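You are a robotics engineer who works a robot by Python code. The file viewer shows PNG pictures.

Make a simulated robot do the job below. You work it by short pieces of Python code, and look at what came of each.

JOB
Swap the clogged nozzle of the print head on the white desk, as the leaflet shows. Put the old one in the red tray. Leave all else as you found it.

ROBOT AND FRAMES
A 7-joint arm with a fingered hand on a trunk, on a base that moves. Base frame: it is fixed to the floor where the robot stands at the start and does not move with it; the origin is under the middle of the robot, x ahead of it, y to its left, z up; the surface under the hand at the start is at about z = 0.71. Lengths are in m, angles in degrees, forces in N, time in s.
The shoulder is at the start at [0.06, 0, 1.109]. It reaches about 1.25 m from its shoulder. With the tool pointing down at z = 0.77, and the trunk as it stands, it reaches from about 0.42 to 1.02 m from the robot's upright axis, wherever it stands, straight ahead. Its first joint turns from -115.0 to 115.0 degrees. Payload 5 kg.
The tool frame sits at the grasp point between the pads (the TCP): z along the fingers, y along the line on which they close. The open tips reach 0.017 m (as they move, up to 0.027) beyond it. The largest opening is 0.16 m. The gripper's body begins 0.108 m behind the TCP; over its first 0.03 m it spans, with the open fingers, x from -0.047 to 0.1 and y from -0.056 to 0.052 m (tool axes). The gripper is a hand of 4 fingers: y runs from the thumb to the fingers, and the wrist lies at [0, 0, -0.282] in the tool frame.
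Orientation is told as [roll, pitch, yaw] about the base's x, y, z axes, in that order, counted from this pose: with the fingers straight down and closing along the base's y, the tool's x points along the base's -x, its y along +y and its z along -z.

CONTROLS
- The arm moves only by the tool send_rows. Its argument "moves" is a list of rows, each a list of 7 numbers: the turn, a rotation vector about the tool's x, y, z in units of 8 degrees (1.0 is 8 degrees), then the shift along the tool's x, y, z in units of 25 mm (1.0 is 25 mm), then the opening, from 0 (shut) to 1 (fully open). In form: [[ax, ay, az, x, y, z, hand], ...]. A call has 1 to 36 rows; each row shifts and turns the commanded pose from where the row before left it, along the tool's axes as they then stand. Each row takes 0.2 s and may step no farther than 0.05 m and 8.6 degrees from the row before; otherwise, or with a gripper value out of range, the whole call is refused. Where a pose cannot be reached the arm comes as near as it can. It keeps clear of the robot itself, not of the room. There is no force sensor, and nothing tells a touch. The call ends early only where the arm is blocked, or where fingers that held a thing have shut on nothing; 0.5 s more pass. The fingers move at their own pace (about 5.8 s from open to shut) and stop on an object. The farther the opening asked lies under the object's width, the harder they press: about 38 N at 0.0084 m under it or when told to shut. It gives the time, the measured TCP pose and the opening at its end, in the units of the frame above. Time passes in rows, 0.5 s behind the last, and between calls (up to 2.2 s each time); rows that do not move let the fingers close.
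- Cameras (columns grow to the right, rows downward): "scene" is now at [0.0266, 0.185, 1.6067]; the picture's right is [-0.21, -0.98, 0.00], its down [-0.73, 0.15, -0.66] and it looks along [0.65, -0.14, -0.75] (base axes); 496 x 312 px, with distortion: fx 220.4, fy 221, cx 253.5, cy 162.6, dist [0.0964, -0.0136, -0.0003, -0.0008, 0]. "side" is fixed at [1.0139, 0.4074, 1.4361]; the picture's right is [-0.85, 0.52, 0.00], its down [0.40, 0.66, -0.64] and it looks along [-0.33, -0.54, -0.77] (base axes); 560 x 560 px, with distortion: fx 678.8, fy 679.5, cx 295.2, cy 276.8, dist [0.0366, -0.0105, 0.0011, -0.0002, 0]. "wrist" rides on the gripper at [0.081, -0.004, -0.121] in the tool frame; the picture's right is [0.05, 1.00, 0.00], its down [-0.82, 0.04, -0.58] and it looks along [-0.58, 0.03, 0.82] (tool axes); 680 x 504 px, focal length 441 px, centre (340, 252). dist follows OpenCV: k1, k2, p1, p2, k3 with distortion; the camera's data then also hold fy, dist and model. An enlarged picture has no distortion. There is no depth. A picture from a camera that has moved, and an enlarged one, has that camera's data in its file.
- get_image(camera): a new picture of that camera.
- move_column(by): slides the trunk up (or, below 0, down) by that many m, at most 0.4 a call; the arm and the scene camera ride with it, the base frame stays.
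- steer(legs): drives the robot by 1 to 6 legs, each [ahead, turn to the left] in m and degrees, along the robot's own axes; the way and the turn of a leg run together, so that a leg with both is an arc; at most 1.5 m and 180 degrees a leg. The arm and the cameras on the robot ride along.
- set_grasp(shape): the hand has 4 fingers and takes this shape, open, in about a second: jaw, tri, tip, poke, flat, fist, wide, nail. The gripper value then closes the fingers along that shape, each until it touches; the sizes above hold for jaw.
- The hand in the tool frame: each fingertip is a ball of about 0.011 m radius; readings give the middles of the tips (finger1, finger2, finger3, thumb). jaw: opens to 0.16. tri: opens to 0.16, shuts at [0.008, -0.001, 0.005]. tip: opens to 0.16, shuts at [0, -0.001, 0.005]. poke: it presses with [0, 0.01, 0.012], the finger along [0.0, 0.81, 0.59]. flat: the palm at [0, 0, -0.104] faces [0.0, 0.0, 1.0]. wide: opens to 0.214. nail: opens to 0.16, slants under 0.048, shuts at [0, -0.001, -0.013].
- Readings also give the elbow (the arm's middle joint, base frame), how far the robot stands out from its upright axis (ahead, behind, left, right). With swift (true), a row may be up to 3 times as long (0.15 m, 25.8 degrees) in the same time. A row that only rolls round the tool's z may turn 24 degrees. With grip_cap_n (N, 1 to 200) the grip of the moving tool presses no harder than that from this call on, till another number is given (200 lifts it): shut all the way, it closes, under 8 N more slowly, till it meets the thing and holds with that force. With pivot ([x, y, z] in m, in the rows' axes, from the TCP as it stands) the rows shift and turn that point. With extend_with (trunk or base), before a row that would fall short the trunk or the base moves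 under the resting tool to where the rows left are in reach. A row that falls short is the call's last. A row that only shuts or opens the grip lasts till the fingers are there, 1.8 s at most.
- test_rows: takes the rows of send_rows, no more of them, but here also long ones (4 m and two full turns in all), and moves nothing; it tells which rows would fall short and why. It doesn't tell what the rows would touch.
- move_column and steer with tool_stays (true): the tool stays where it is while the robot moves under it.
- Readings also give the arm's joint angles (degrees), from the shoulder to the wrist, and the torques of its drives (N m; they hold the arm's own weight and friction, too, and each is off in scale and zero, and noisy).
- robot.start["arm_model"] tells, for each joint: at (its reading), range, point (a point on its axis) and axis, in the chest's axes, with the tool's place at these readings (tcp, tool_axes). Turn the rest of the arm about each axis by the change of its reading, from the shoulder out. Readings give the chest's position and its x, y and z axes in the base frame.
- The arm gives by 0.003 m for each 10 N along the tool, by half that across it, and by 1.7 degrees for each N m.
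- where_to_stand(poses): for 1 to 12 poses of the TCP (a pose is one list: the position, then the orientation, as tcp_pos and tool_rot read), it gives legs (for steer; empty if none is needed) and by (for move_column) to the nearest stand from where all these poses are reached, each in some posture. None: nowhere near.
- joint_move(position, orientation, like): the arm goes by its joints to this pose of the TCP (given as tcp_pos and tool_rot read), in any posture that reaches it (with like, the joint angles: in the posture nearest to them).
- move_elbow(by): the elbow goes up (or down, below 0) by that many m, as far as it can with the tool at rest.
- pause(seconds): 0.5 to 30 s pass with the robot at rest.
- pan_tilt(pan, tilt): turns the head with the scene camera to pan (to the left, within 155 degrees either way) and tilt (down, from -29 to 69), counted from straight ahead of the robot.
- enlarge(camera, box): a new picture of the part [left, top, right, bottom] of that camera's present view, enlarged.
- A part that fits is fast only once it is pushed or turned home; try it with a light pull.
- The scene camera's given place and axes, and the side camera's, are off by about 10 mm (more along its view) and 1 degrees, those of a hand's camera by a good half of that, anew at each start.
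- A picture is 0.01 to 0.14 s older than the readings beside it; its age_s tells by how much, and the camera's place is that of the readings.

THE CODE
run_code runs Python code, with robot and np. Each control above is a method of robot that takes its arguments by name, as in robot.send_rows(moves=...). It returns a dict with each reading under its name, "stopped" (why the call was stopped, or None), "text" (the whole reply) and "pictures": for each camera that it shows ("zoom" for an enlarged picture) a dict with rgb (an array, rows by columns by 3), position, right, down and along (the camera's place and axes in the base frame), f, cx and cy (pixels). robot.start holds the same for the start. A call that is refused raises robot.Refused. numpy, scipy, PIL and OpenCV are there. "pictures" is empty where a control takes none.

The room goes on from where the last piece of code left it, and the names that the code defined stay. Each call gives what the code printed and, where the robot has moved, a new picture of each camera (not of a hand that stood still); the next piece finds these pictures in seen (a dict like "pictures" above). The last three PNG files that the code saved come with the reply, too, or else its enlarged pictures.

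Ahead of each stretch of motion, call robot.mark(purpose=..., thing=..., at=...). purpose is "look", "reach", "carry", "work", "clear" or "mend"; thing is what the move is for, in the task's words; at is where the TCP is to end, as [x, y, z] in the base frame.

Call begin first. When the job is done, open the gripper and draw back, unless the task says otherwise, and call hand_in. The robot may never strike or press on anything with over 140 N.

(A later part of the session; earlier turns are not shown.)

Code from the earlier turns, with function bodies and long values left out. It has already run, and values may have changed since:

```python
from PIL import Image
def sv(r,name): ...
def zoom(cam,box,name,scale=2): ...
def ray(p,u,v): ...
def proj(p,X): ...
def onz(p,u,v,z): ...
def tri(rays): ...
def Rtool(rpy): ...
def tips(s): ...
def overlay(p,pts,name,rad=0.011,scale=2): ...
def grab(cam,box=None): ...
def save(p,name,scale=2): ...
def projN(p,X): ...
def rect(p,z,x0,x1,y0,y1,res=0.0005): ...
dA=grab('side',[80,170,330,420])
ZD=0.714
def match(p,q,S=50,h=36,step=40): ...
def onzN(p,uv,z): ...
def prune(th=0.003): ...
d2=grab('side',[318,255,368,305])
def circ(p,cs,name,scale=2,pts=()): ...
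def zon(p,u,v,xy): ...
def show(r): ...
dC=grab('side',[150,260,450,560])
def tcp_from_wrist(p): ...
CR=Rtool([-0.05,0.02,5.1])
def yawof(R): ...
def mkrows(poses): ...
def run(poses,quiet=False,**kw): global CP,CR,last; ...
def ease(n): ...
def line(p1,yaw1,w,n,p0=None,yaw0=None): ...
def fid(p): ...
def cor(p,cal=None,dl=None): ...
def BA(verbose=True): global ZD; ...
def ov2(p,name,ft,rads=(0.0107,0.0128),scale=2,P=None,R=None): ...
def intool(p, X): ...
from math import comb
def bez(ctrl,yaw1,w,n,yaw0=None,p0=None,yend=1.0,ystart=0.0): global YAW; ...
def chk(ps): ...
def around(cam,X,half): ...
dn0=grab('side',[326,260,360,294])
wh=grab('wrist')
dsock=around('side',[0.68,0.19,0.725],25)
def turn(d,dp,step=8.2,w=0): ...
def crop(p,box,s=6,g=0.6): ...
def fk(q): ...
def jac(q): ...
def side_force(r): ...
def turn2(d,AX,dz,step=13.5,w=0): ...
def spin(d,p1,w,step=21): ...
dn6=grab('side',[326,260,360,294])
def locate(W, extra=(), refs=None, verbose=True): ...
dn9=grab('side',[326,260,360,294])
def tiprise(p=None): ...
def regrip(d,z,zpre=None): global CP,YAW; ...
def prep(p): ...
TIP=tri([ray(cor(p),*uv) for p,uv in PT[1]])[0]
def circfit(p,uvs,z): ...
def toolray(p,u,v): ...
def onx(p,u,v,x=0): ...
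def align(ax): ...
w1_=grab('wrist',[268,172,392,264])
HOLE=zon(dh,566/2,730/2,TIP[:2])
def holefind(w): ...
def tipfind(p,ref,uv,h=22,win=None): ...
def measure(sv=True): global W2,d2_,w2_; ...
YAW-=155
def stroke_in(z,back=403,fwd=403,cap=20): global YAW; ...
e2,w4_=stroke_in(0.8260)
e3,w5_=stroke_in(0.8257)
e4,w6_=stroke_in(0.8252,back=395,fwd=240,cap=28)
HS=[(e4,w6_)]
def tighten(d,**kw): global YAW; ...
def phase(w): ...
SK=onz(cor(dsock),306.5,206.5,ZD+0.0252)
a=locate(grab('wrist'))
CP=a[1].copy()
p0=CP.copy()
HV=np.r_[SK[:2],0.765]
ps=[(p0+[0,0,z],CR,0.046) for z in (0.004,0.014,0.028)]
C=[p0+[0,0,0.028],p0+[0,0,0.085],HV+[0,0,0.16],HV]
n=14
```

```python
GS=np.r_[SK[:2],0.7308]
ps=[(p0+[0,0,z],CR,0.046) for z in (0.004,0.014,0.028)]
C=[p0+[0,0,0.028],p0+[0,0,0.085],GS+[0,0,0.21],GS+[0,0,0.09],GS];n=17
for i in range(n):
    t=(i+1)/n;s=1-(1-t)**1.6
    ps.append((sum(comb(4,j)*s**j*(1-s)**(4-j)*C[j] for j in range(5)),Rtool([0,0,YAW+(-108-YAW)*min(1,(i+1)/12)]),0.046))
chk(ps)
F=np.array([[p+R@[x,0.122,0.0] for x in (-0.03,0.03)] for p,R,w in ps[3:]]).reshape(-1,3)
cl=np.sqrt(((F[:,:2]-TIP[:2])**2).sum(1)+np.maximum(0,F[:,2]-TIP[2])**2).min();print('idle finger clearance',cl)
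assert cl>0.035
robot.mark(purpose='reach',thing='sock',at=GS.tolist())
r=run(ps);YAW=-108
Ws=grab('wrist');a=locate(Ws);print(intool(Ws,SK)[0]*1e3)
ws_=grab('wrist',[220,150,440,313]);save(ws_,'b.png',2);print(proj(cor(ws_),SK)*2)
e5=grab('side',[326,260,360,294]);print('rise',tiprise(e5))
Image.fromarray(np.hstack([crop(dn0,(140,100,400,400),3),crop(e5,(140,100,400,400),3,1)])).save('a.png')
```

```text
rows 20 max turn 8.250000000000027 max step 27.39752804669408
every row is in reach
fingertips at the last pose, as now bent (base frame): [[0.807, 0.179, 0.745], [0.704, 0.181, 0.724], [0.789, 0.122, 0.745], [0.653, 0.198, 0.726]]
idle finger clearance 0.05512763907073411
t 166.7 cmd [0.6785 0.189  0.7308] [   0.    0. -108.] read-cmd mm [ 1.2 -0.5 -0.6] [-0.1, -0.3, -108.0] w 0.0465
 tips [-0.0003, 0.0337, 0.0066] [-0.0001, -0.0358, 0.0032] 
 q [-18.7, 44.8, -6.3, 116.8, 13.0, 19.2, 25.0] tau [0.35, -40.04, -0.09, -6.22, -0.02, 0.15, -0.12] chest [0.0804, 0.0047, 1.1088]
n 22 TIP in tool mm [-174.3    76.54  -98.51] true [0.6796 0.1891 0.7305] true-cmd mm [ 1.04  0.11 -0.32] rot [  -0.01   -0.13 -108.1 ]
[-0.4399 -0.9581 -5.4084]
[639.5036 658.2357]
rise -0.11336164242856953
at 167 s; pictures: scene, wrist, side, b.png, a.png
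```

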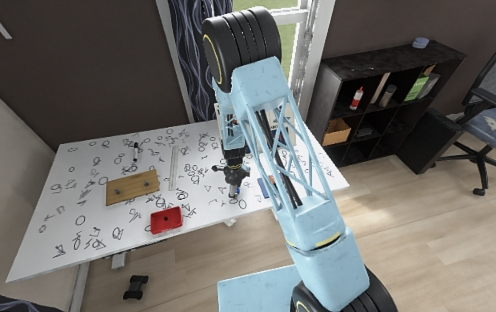

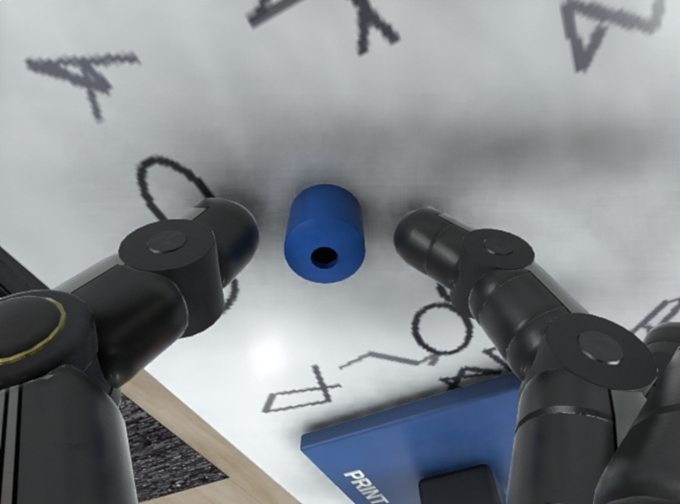

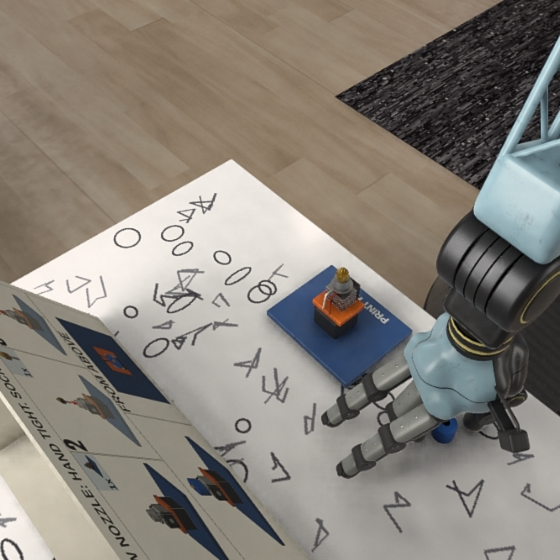

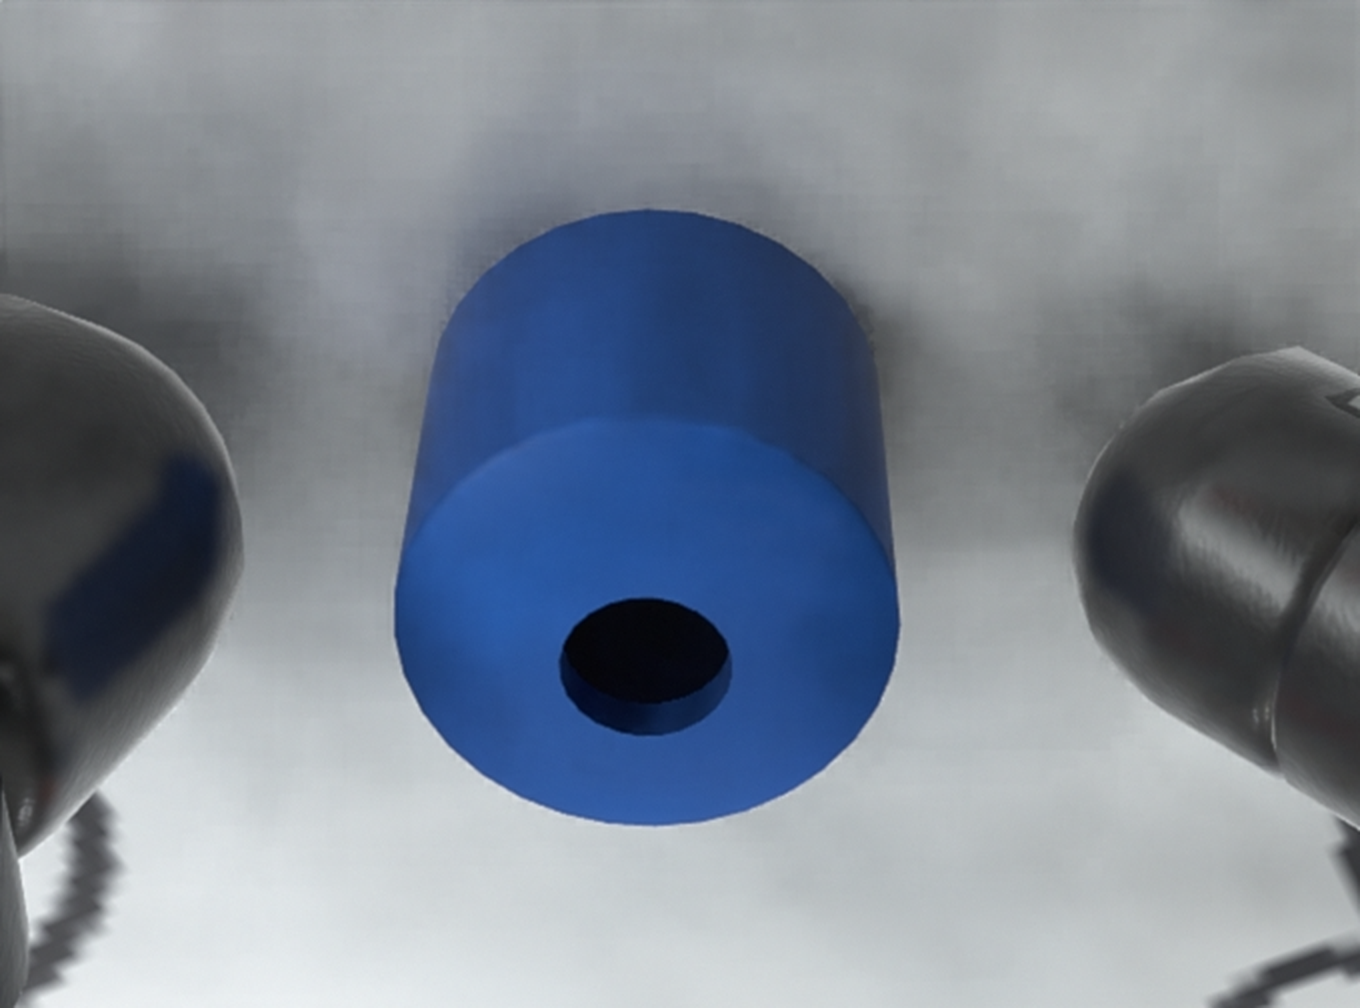

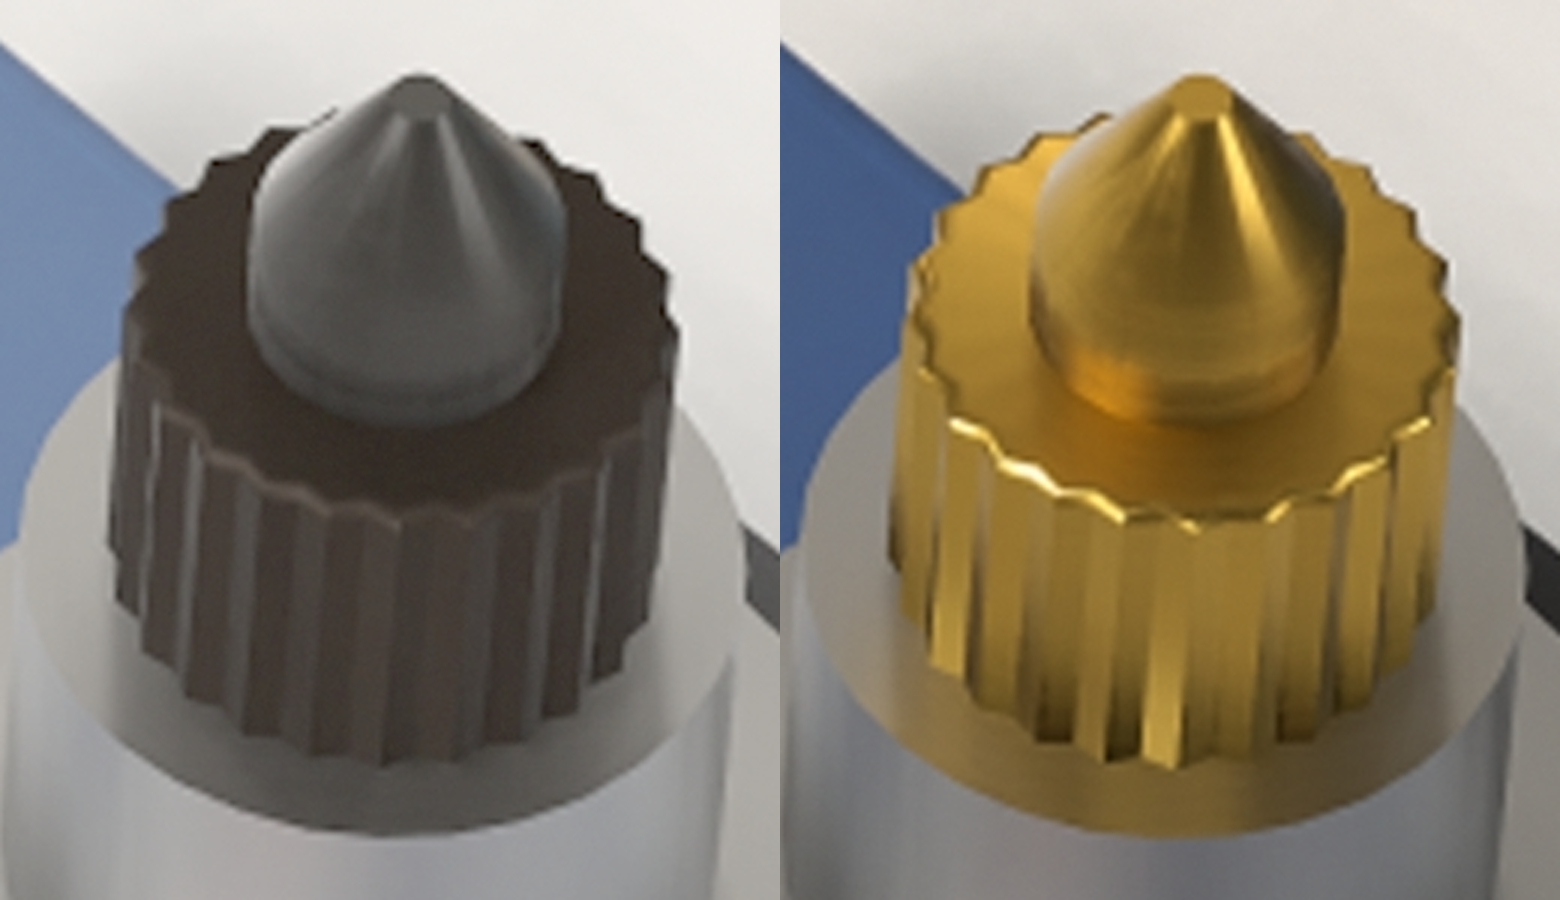

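```python
def edge_profile(p,us=range(256,304)):
    g=(p['rgb'][...,2].astype(float)/255);out=[]
    for u in us:
        col=g[60:190,u];i=np.where(col<0.45)[0][0];hi=col[i-7:i-3].mean();lo=col[i+3:i+6].mean()
        out.append(60+i-4+np.clip((col[i-4:i+4]-lo)/(hi-lo),-0.3,1.3).sum())
    return np.array(out)
b=edge_profile(dn0)
for n,p in (('old+394',dn6),('old+797',dn9),('e2',e2),('e3',e3),('e4',e4),('e5',e5),('e5b',grab('side',[326,260,360,294]))):
    d=(b-edge_profile(p))/8.97;print(n,d.mean().round(3),np.median(d).round(3),d[18:30].mean().round(3))
```

```text
old+394 0.709 0.705 0.709
old+797 1.429 1.418 1.427
e2 1.234 1.267 1.267
e3 0.502 0.528 0.531
e4 0.054 0.067 0.079
e5 -0.041 -0.037 -0.034
e5b -0.041 -0.037 -0.035
at 167 s; pictures: 313_zoom.png
```

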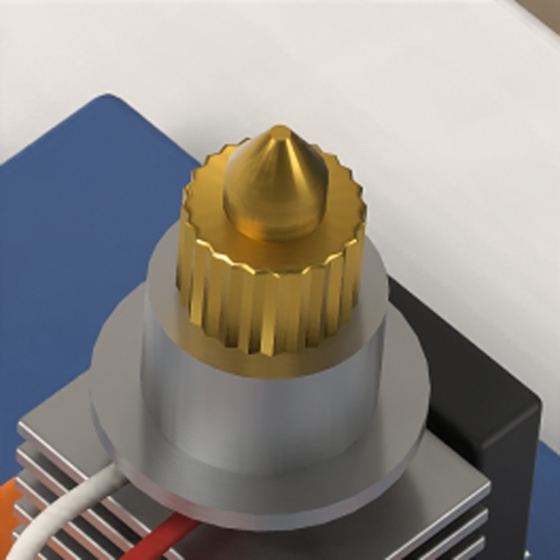

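```python
CP=a[1].copy();G=CP+CR@np.array([-0.0005,-0.0007,0])
r=run([(G,CR,0.04),(G,CR,0)],grip_cap_n=32)
wsg=grab('wrist',[220,150,440,313])
assert 0.018<r['width']<0.028
p0=CP.copy();HV=np.r_[TIP[:2],0.853]-Rtool([0,0,-126])@np.array([0,0.0006,0])
robot.mark(purpose='carry',thing='sock: back to the print head',at=HV.tolist())
ps=bez([p0+[0,0,0.17],p0+[0,-0.03,0.17],HV+[0,0.0,0.045],HV],-126,0,16,yend=0.85);chk(ps)
print(np.array([p for p,_,_ in ps]))
r=run(ps);YAW=-126
Ws=grab('wrist');a=locate(Ws)
ws2=grab('wrist',[220,150,440,313]);save(ws2,'b.png',2)
ds2=grab('side',[317,240,369,292]);save(ds2,'a.png',2)
```

```text
t 168.8 cmd [0.6788 0.1889 0.7305] [   0.    0. -108.] read-cmd mm [ 1.   0.7 -0.6] [0.0, -0.3, -108.1] w 0.0226
 tips [-0.0002, 0.0183, 0.0053] [0.0004, -0.0226, 0.0036] 
 q [-18.7, 44.7, -6.2, 116.9, 13.0, 19.0, 25.1] tau [0.39, -39.98, -0.86, -7.27, 0.05, 0.14, -0.22] chest [0.0803, 0.0047, 1.1088]
rows 16 max turn 1.323529411764724 max step 29.46956496516952
every row is in reach
fingertips at the last pose, as now bent (base frame): [[0.806, -0.041, 0.857], [0.713, -0.011, 0.847], [0.771, -0.091, 0.858], [0.679, 0.014, 0.849]]
[[0.6788 0.1889 0.7369]
 [0.6788 0.1886 0.7549]
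 [0.6788 0.1874 0.7809]
 [0.679  0.184  0.8102]
 [0.6795 0.1766 0.8381]
 [0.6805 0.1636 0.861 ]
 [0.6822 0.1441 0.8772]
 [0.6847 0.1187 0.8863]
 [0.6877 0.0896 0.8891]
 [0.6909 0.0606 0.8871]
 [0.6937 0.0356 0.8817]
 [0.6958 0.0172 0.8743]
 [0.6971 0.0063 0.8664]
 [0.6976 0.0016 0.8595]
 [0.6978 0.0003 0.8547]
 [0.6978 0.0002 0.853 ]]
t 172.3 cmd [0.6978 0.0002 0.853 ] [   0.    0. -126.] read-cmd mm [-0.5 -1.3 -0.6] [0.1, -0.3, -126.0] w 0.0227
 tips [-0.0002, 0.0183, 0.0053] [0.0004, -0.0226, 0.0036] 
 q [-6.2, 31.9, -14.6, 119.5, 14.8, 30.3, 22.0] tau [0.45, -35.1, -2.46, -7.83, -0.15, 0.31, -0.08] chest [0.0804, 0.0046, 1.1088]
n 54 TIP in tool mm [ 0.67  0.13 23.72] true [ 0.6978 -0.0005  0.8531] true-cmd mm [ 0.07 -0.77  0.09] rot [  -0.11   -0.22 -126.1 ]
at 172 s; pictures: scene, wrist, side, b.png, a.png
```

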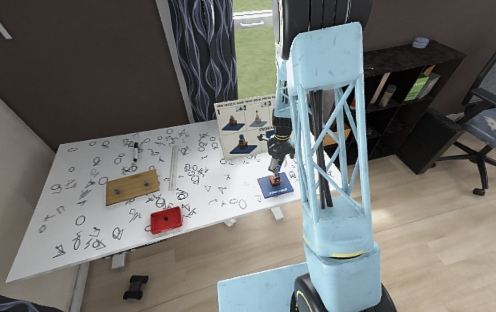

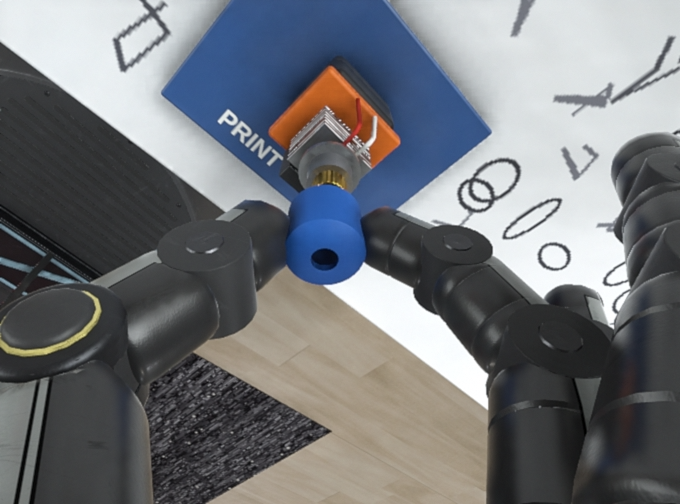

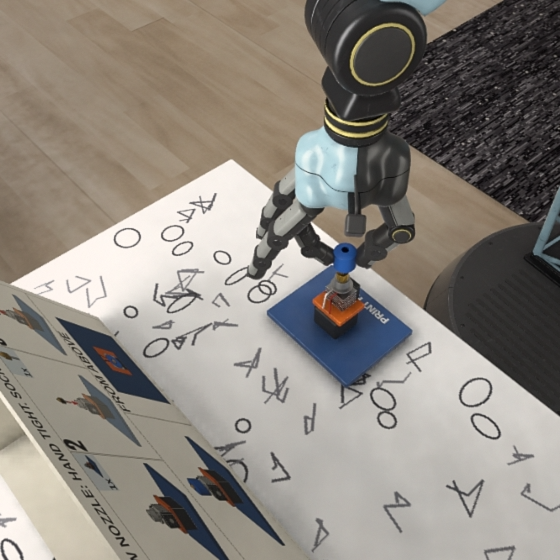

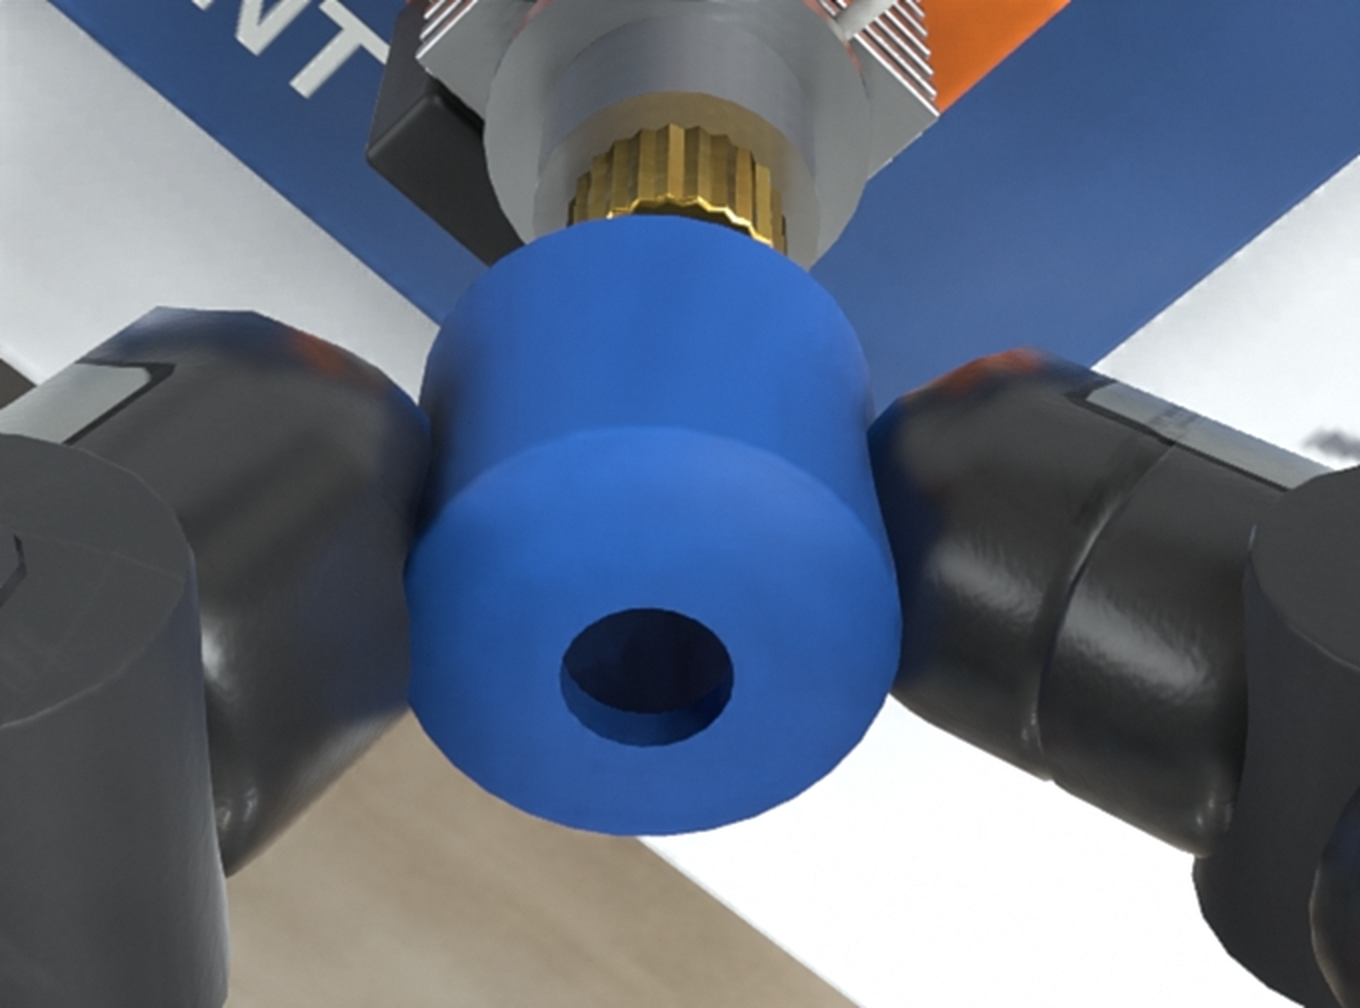

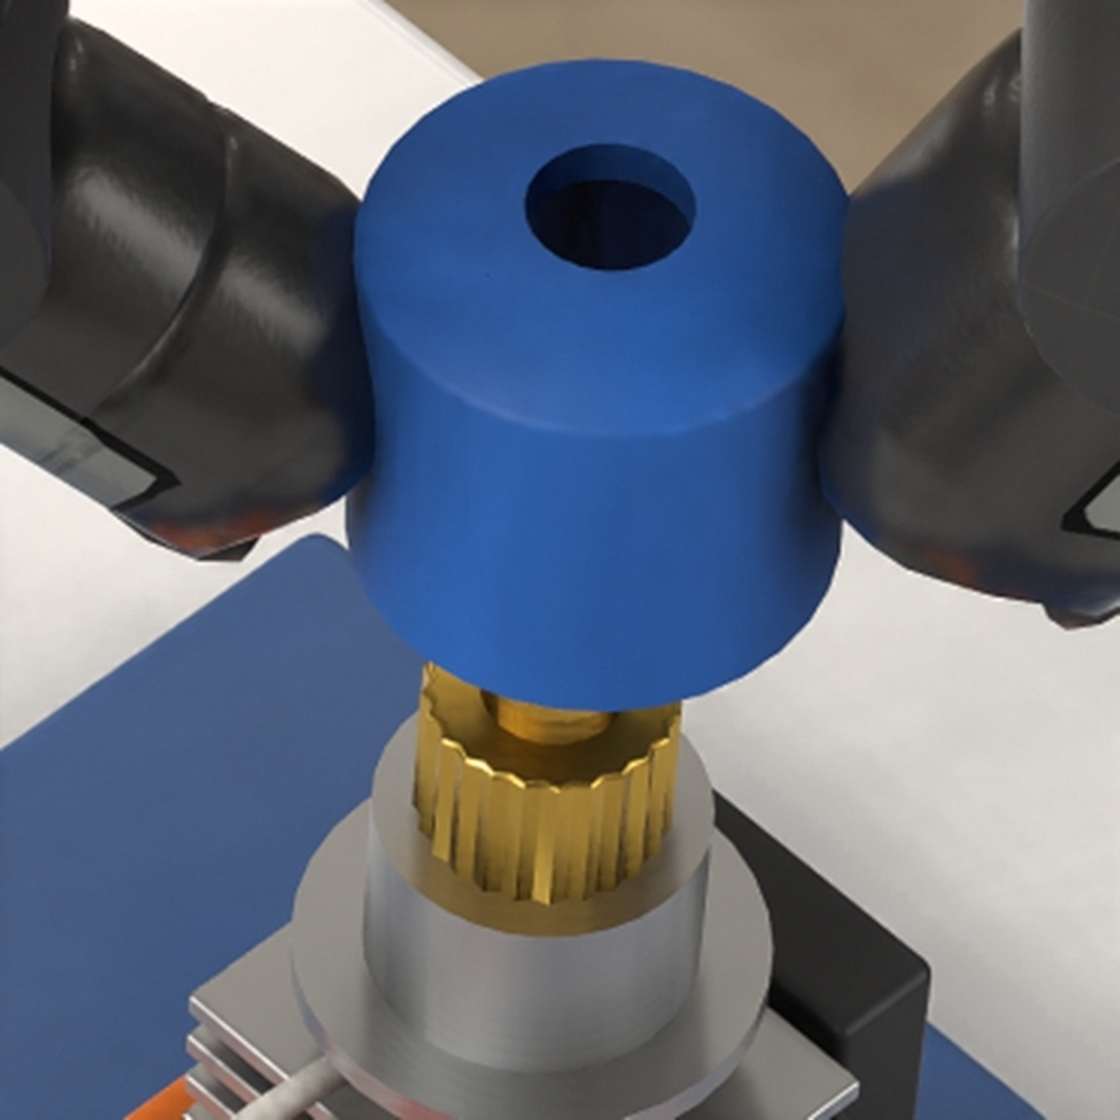

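```python
ss=around('scene',[0.698,0,0.83],16);save(ss,'a.png',3)
sG=grab('scene',[225,140,345,215])
m=[match(sG,q) for q in (dC,dA)]
for p,q,mm_ in m:
    if len(mm_): print(len(mm_),np.median((onzN(cor(p),mm_[:,:2],ZD)-onzN(cor(q),mm_[:,2:],ZD))[:,:2]*1e3,0))
print(fid(ss),fid(sG))
for z in (0.8585,0.8595,0.8605):
    X=onz(cor(ds2),611/2,206.5/2,z);print(X,proj(cor(ws2),X)*2,proj(cor(ss),X)*3,intool(Ws,X)[0]*1e3)
print(proj(cor(ss),TIP)*3,proj(cor(ss),HOLE)*3)
```

```text
47 [0.1056 0.091 ]
13 [0.1319 0.0361]
('scene', np.float64(0.0909), np.float64(0.1903), np.float64(1.6072), np.float64(-0.118), np.float64(-0.993), np.float64(0.0)) ('scene', np.float64(0.0909), np.float64(0.1903), np.float64(1.6072), np.float64(-0.118), np.float64(-0.993), np.float64(0.0))
[ 0.6963 -0.0009  0.8585] [637.3259 670.1685] [780.5924 307.0978] [-1.2233 -1.054  -5.4071]
[ 0.6968 -0.0002  0.8595] [637.6744 667.983 ] [773.219  296.5789] [-0.332  -1.0308 -6.4104]
[0.6974 0.0005 0.8605] [638.0296 665.7559] [765.8387 286.0504] [ 0.5592 -1.0076 -7.4137]
[741.4855 484.5068] [723.5865 605.3969]
at 172 s; pictures: a.png
```

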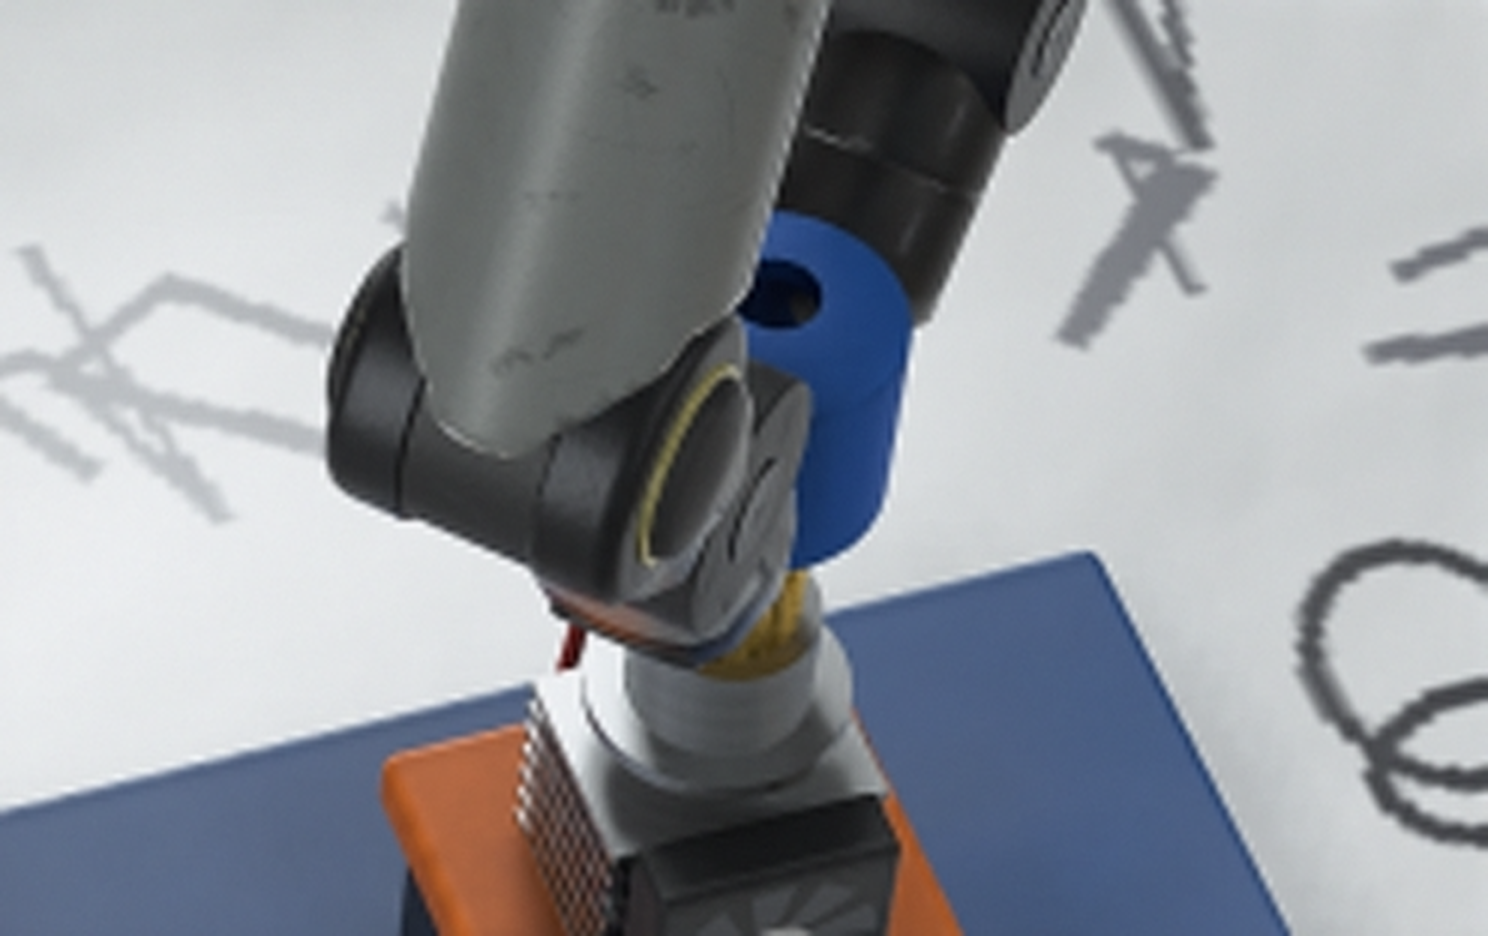

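```python
ST=onz(cor(ds2),611/2,206.5/2,0.8596)
cb=circfit(ds2,[(352,560),(385,625),(450,677),(520,702),(590,711),(660,705),(740,679),(800,634),(832,582)],ST[2]-0.0252);print(ST,cb,HOLE)
SB=np.r_[cb[0][:2]/1e3,ST[2]-0.0252]
ST0=zon(d2,556/2,337/2,TIP[:2]);print('seated top',ST0, circfit(d2,[(283,660),(310,740),(380,802),(450,829),(535,838),(620,828),(700,795),(755,745),(778,690)],ST0[2]-0.0252))
print('lean deg',np.degrees((ST-SB)[:2]/0.0252))
if np.abs((ST-SB)[:2]).max()<0.0008:
    CP=a[1].copy();p0=CP.copy()
    d=HOLE+[0,0,0.0025]-SB;print(d)
    robot.mark(purpose='work',thing='sock: press it onto the print head',at=[0.699,0,0.817])
    r=run([(p0+d*np.array([s,s,t]),CR,0) for s,t in ((0.4,0.08),(0.8,0.28),(1,0.55),(1,0.8),(1,0.95),(1,1))])
    a0=a;a=locate(grab('wrist'));print('bottom-hole',(SB+a[1]-a0[1]-HOLE)*1e3)
    ds3=grab('side',[317,250,369,302]);X=ST+a[1]-a0[1]
    circ(ds3,[(*HOLE[:2],X[2],0.00446),(*HOLE[:2],X[2]-0.0252,0.0133)],'a.png',2)
    ss3=around('scene',[0.698,0,0.83],16);circ(ss3,[(*HOLE[:2],X[2],0.00446),(*HOLE[:2],X[2]-0.0252,0.0133),(*HOLE[:2],0.799,0.0133)],'b.png',3)
```

```text
[ 0.6969 -0.0001  0.8596] (array([696.8139,   0.3437,  13.4995]), np.float64(0.10317536448755253)) [0.6981 0.     0.8106]
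seated top [ 0.6982 -0.      0.8242] (array([698.4147,   0.1985,  13.6119]), np.float64(0.16402200033890368))
lean deg [ 0.1947 -1.0407]
[ 0.0013 -0.0003 -0.0213]
t 173.7 cmd [ 0.6991 -0.0009  0.8318] [   0.    0. -126.] read-cmd mm [ 1.  -0.1 -1. ] [-0.2, 0.1, -126.0] w 0.0227
 tips [-0.0002, 0.0183, 0.0053] [0.0004, -0.0226, 0.0036] 
 q [-4.8, 34.0, -13.2, 119.5, 16.0, 28.3, 20.7] tau [1.02, -35.3, -0.38, -8.39, 0.12, 0.18, -0.35] chest [0.0803, 0.0046, 1.1088]
n 39 TIP in tool mm [-0.25 -0.62  2.78] true [ 0.6989 -0.0003  0.8321] true-cmd mm [-0.23  0.59  0.37] rot [  -0.31    0.17 -126.11]
bottom-hole [-0.2296  0.5895  2.8709]
at 174 s; pictures: scene, wrist, side, a.png, b.png
```

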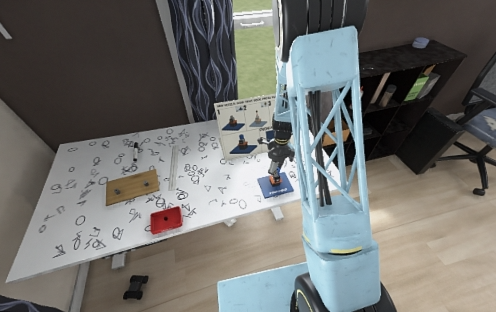

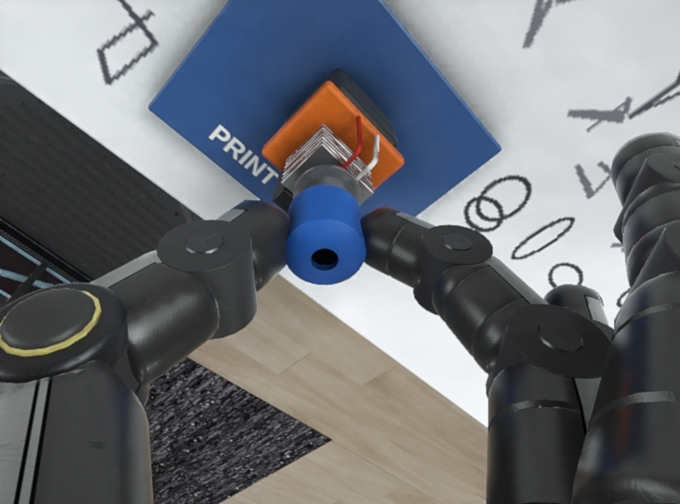

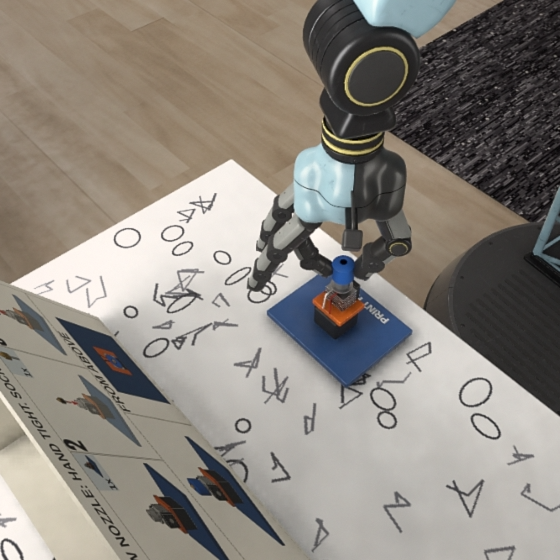

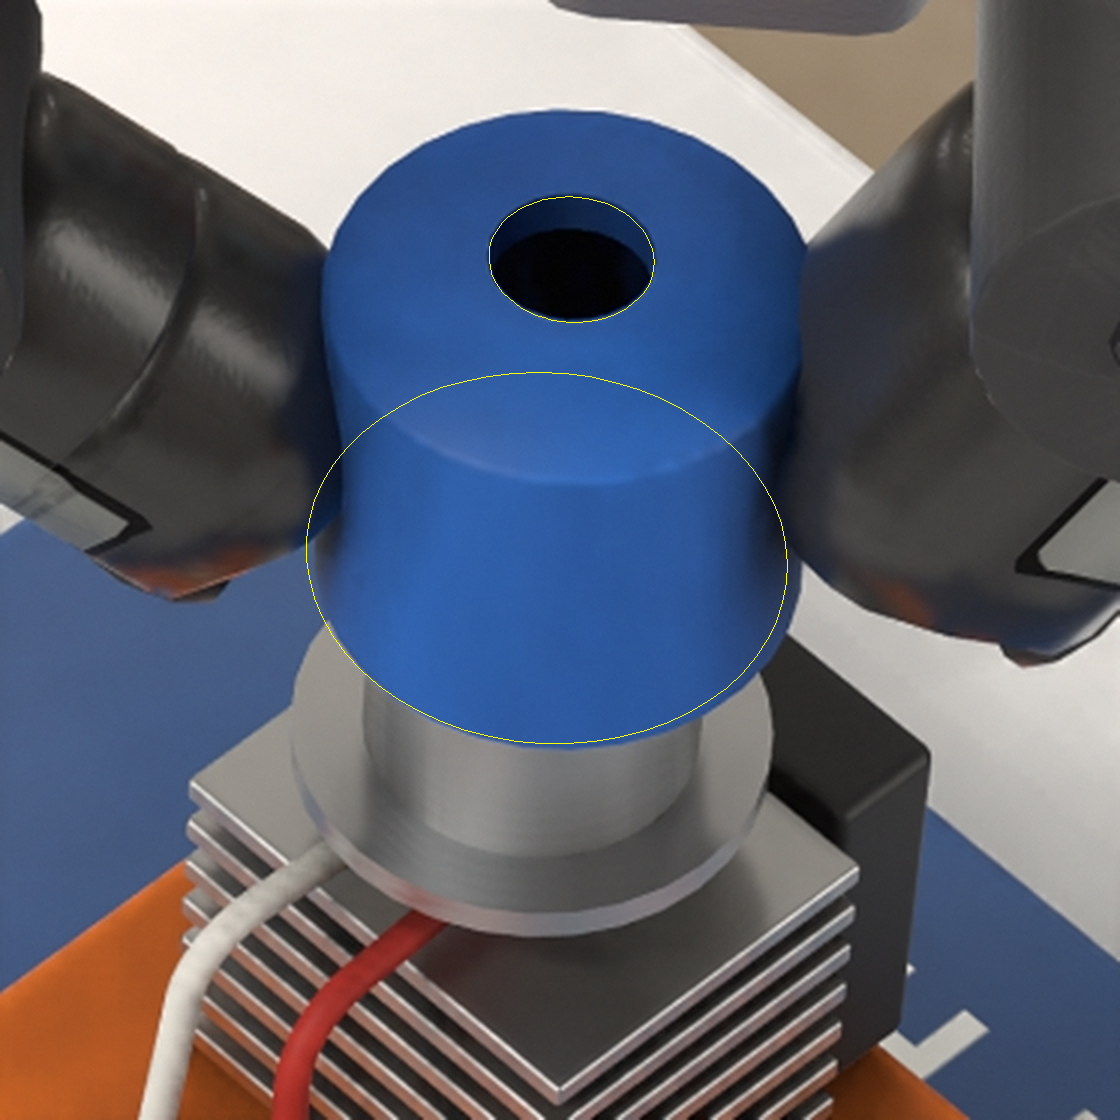

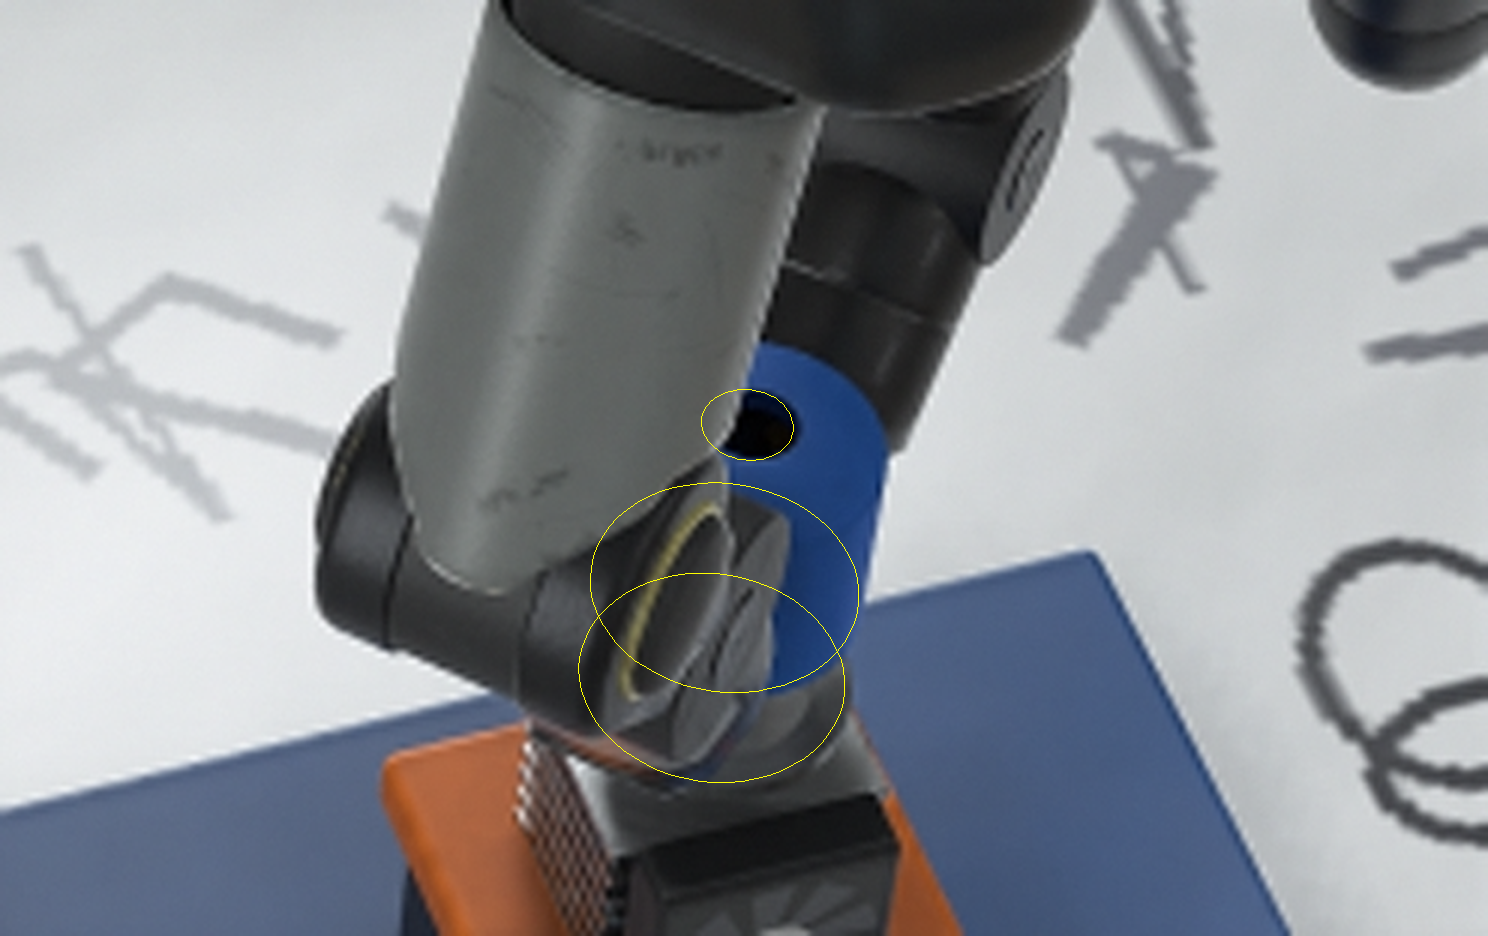

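```python
CP=a[1].copy();p0=CP.copy();ZSEAT=a[1][2]-(X[2]-ST0[2]);print(ZSEAT)
def socklook():
    global dsx
    a=locate(grab('wrist'))
    dsx=grab('side',[318,255,368,305]);w=grab('wrist',[220,150,440,313])
    Image.fromarray(np.hstack([crop(d2,(110,40,440,460),2,1),crop(dsx,(110,40,440,460),2,1)])).save('a.png')
    Image.fromarray(np.hstack([crop(ws2,(170,60,490,440),1.5,1),crop(w,(170,60,490,440),1.5,1)])).save('b.png');return a
D=p0[2]-ZSEAT
r=run([(p0+[0.00025,-0.0002,-D*t],CR,0) for t in (0.06,0.16,0.27,0.4,0.55,0.7,0.85,0.95,1)]);print(side_force(r))
a=socklook()
```

```text
0.8176926590944014
t 175.6 cmd [ 0.6992 -0.0005  0.8177] [   0.    0. -126.] read-cmd mm [ 0.8  0.1 -1. ] [-0.1, 0.1, -126.0] w 0.0228
 tips [-0.0002, 0.0183, 0.0053] [0.0004, -0.0226, 0.0036] 
 q [-4.3, 35.4, -12.5, 119.5, 16.6, 26.8, 20.2] tau [1.3, -35.45, -0.57, -8.46, 0.02, 0.2, -0.11] chest [0.0803, 0.0046, 1.1089]
[ 0.4682 -0.0704]
n 22 TIP in tool mm [ -0.25  -0.17 -11.58] true [0.6986 0.     0.8178] true-cmd mm [-0.61  0.52  0.09] rot [  -0.09    0.21 -126.1 ]
at 176 s; pictures: scene, wrist, side, a.png, b.png
```

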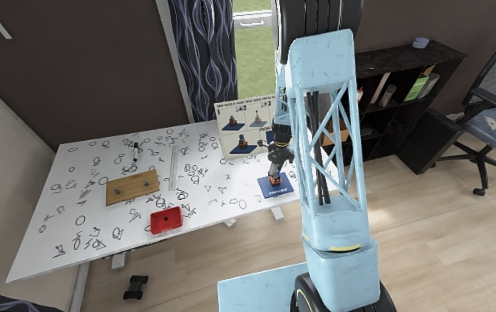

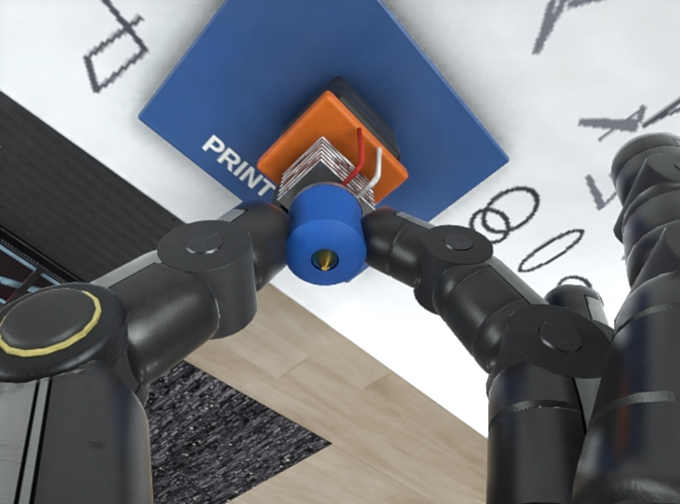

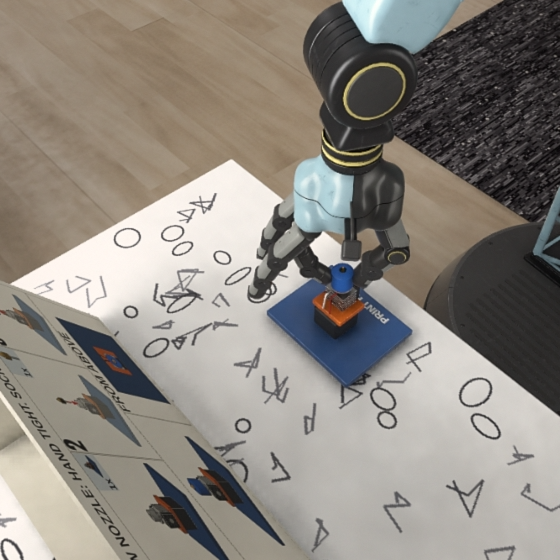

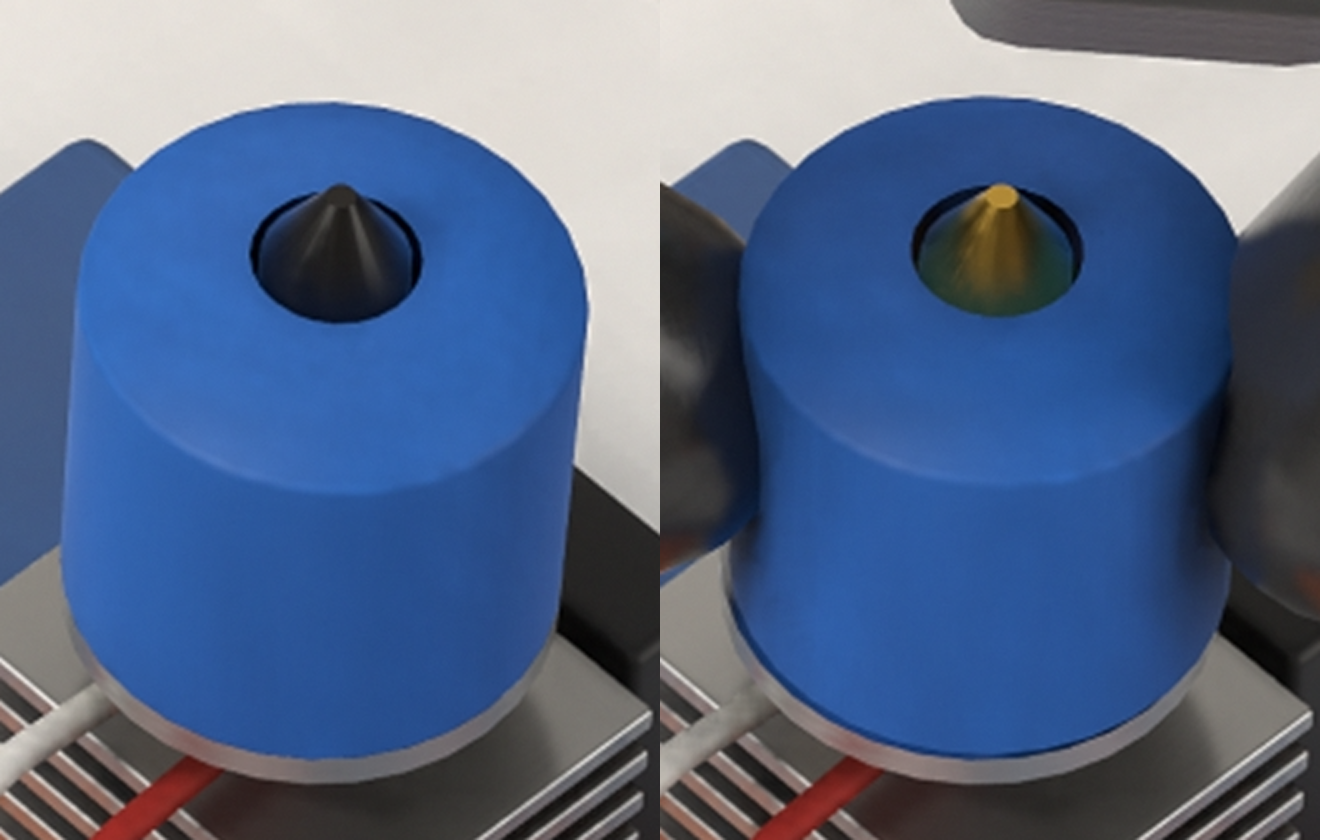

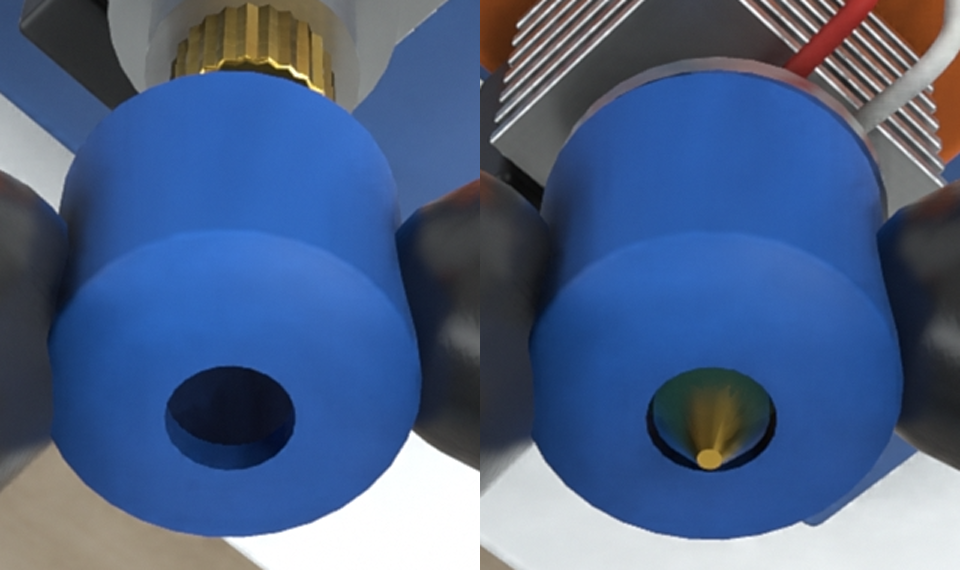

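```python
PS=CP.copy()
r=run([(PS+[0,0,-z],CR,0) for z in (0.0015,0.003,0.0045,0.006,0.007)]);print(side_force(r))
a=socklook()
```

```text
t 176.8 cmd [ 0.6992 -0.0005  0.8107] [   0.    0. -126.] read-cmd mm [-0.5  0.8  4.7] [0.2, 0.2, -126.1] w 0.0237
 tips [-0.0002, 0.0183, 0.0053] [0.0004, -0.0226, 0.0036] 
 q [-4.2, 35.6, -12.4, 119.6, 16.7, 26.2, 20.2] tau [0.82, -27.39, -0.57, -5.49, -0.05, 0.03, -0.16] chest [0.0801, 0.0043, 1.1087]
[ 0.9732 -0.3817]
n 28 TIP in tool mm [ -0.43  -0.86 -13.35] true [ 0.6992 -0.0002  0.816 ] true-cmd mm [0.07 0.24 5.32] rot [   0.01    0.16 -126.16]
at 177 s; pictures: scene, wrist, side, a.png, b.png
```

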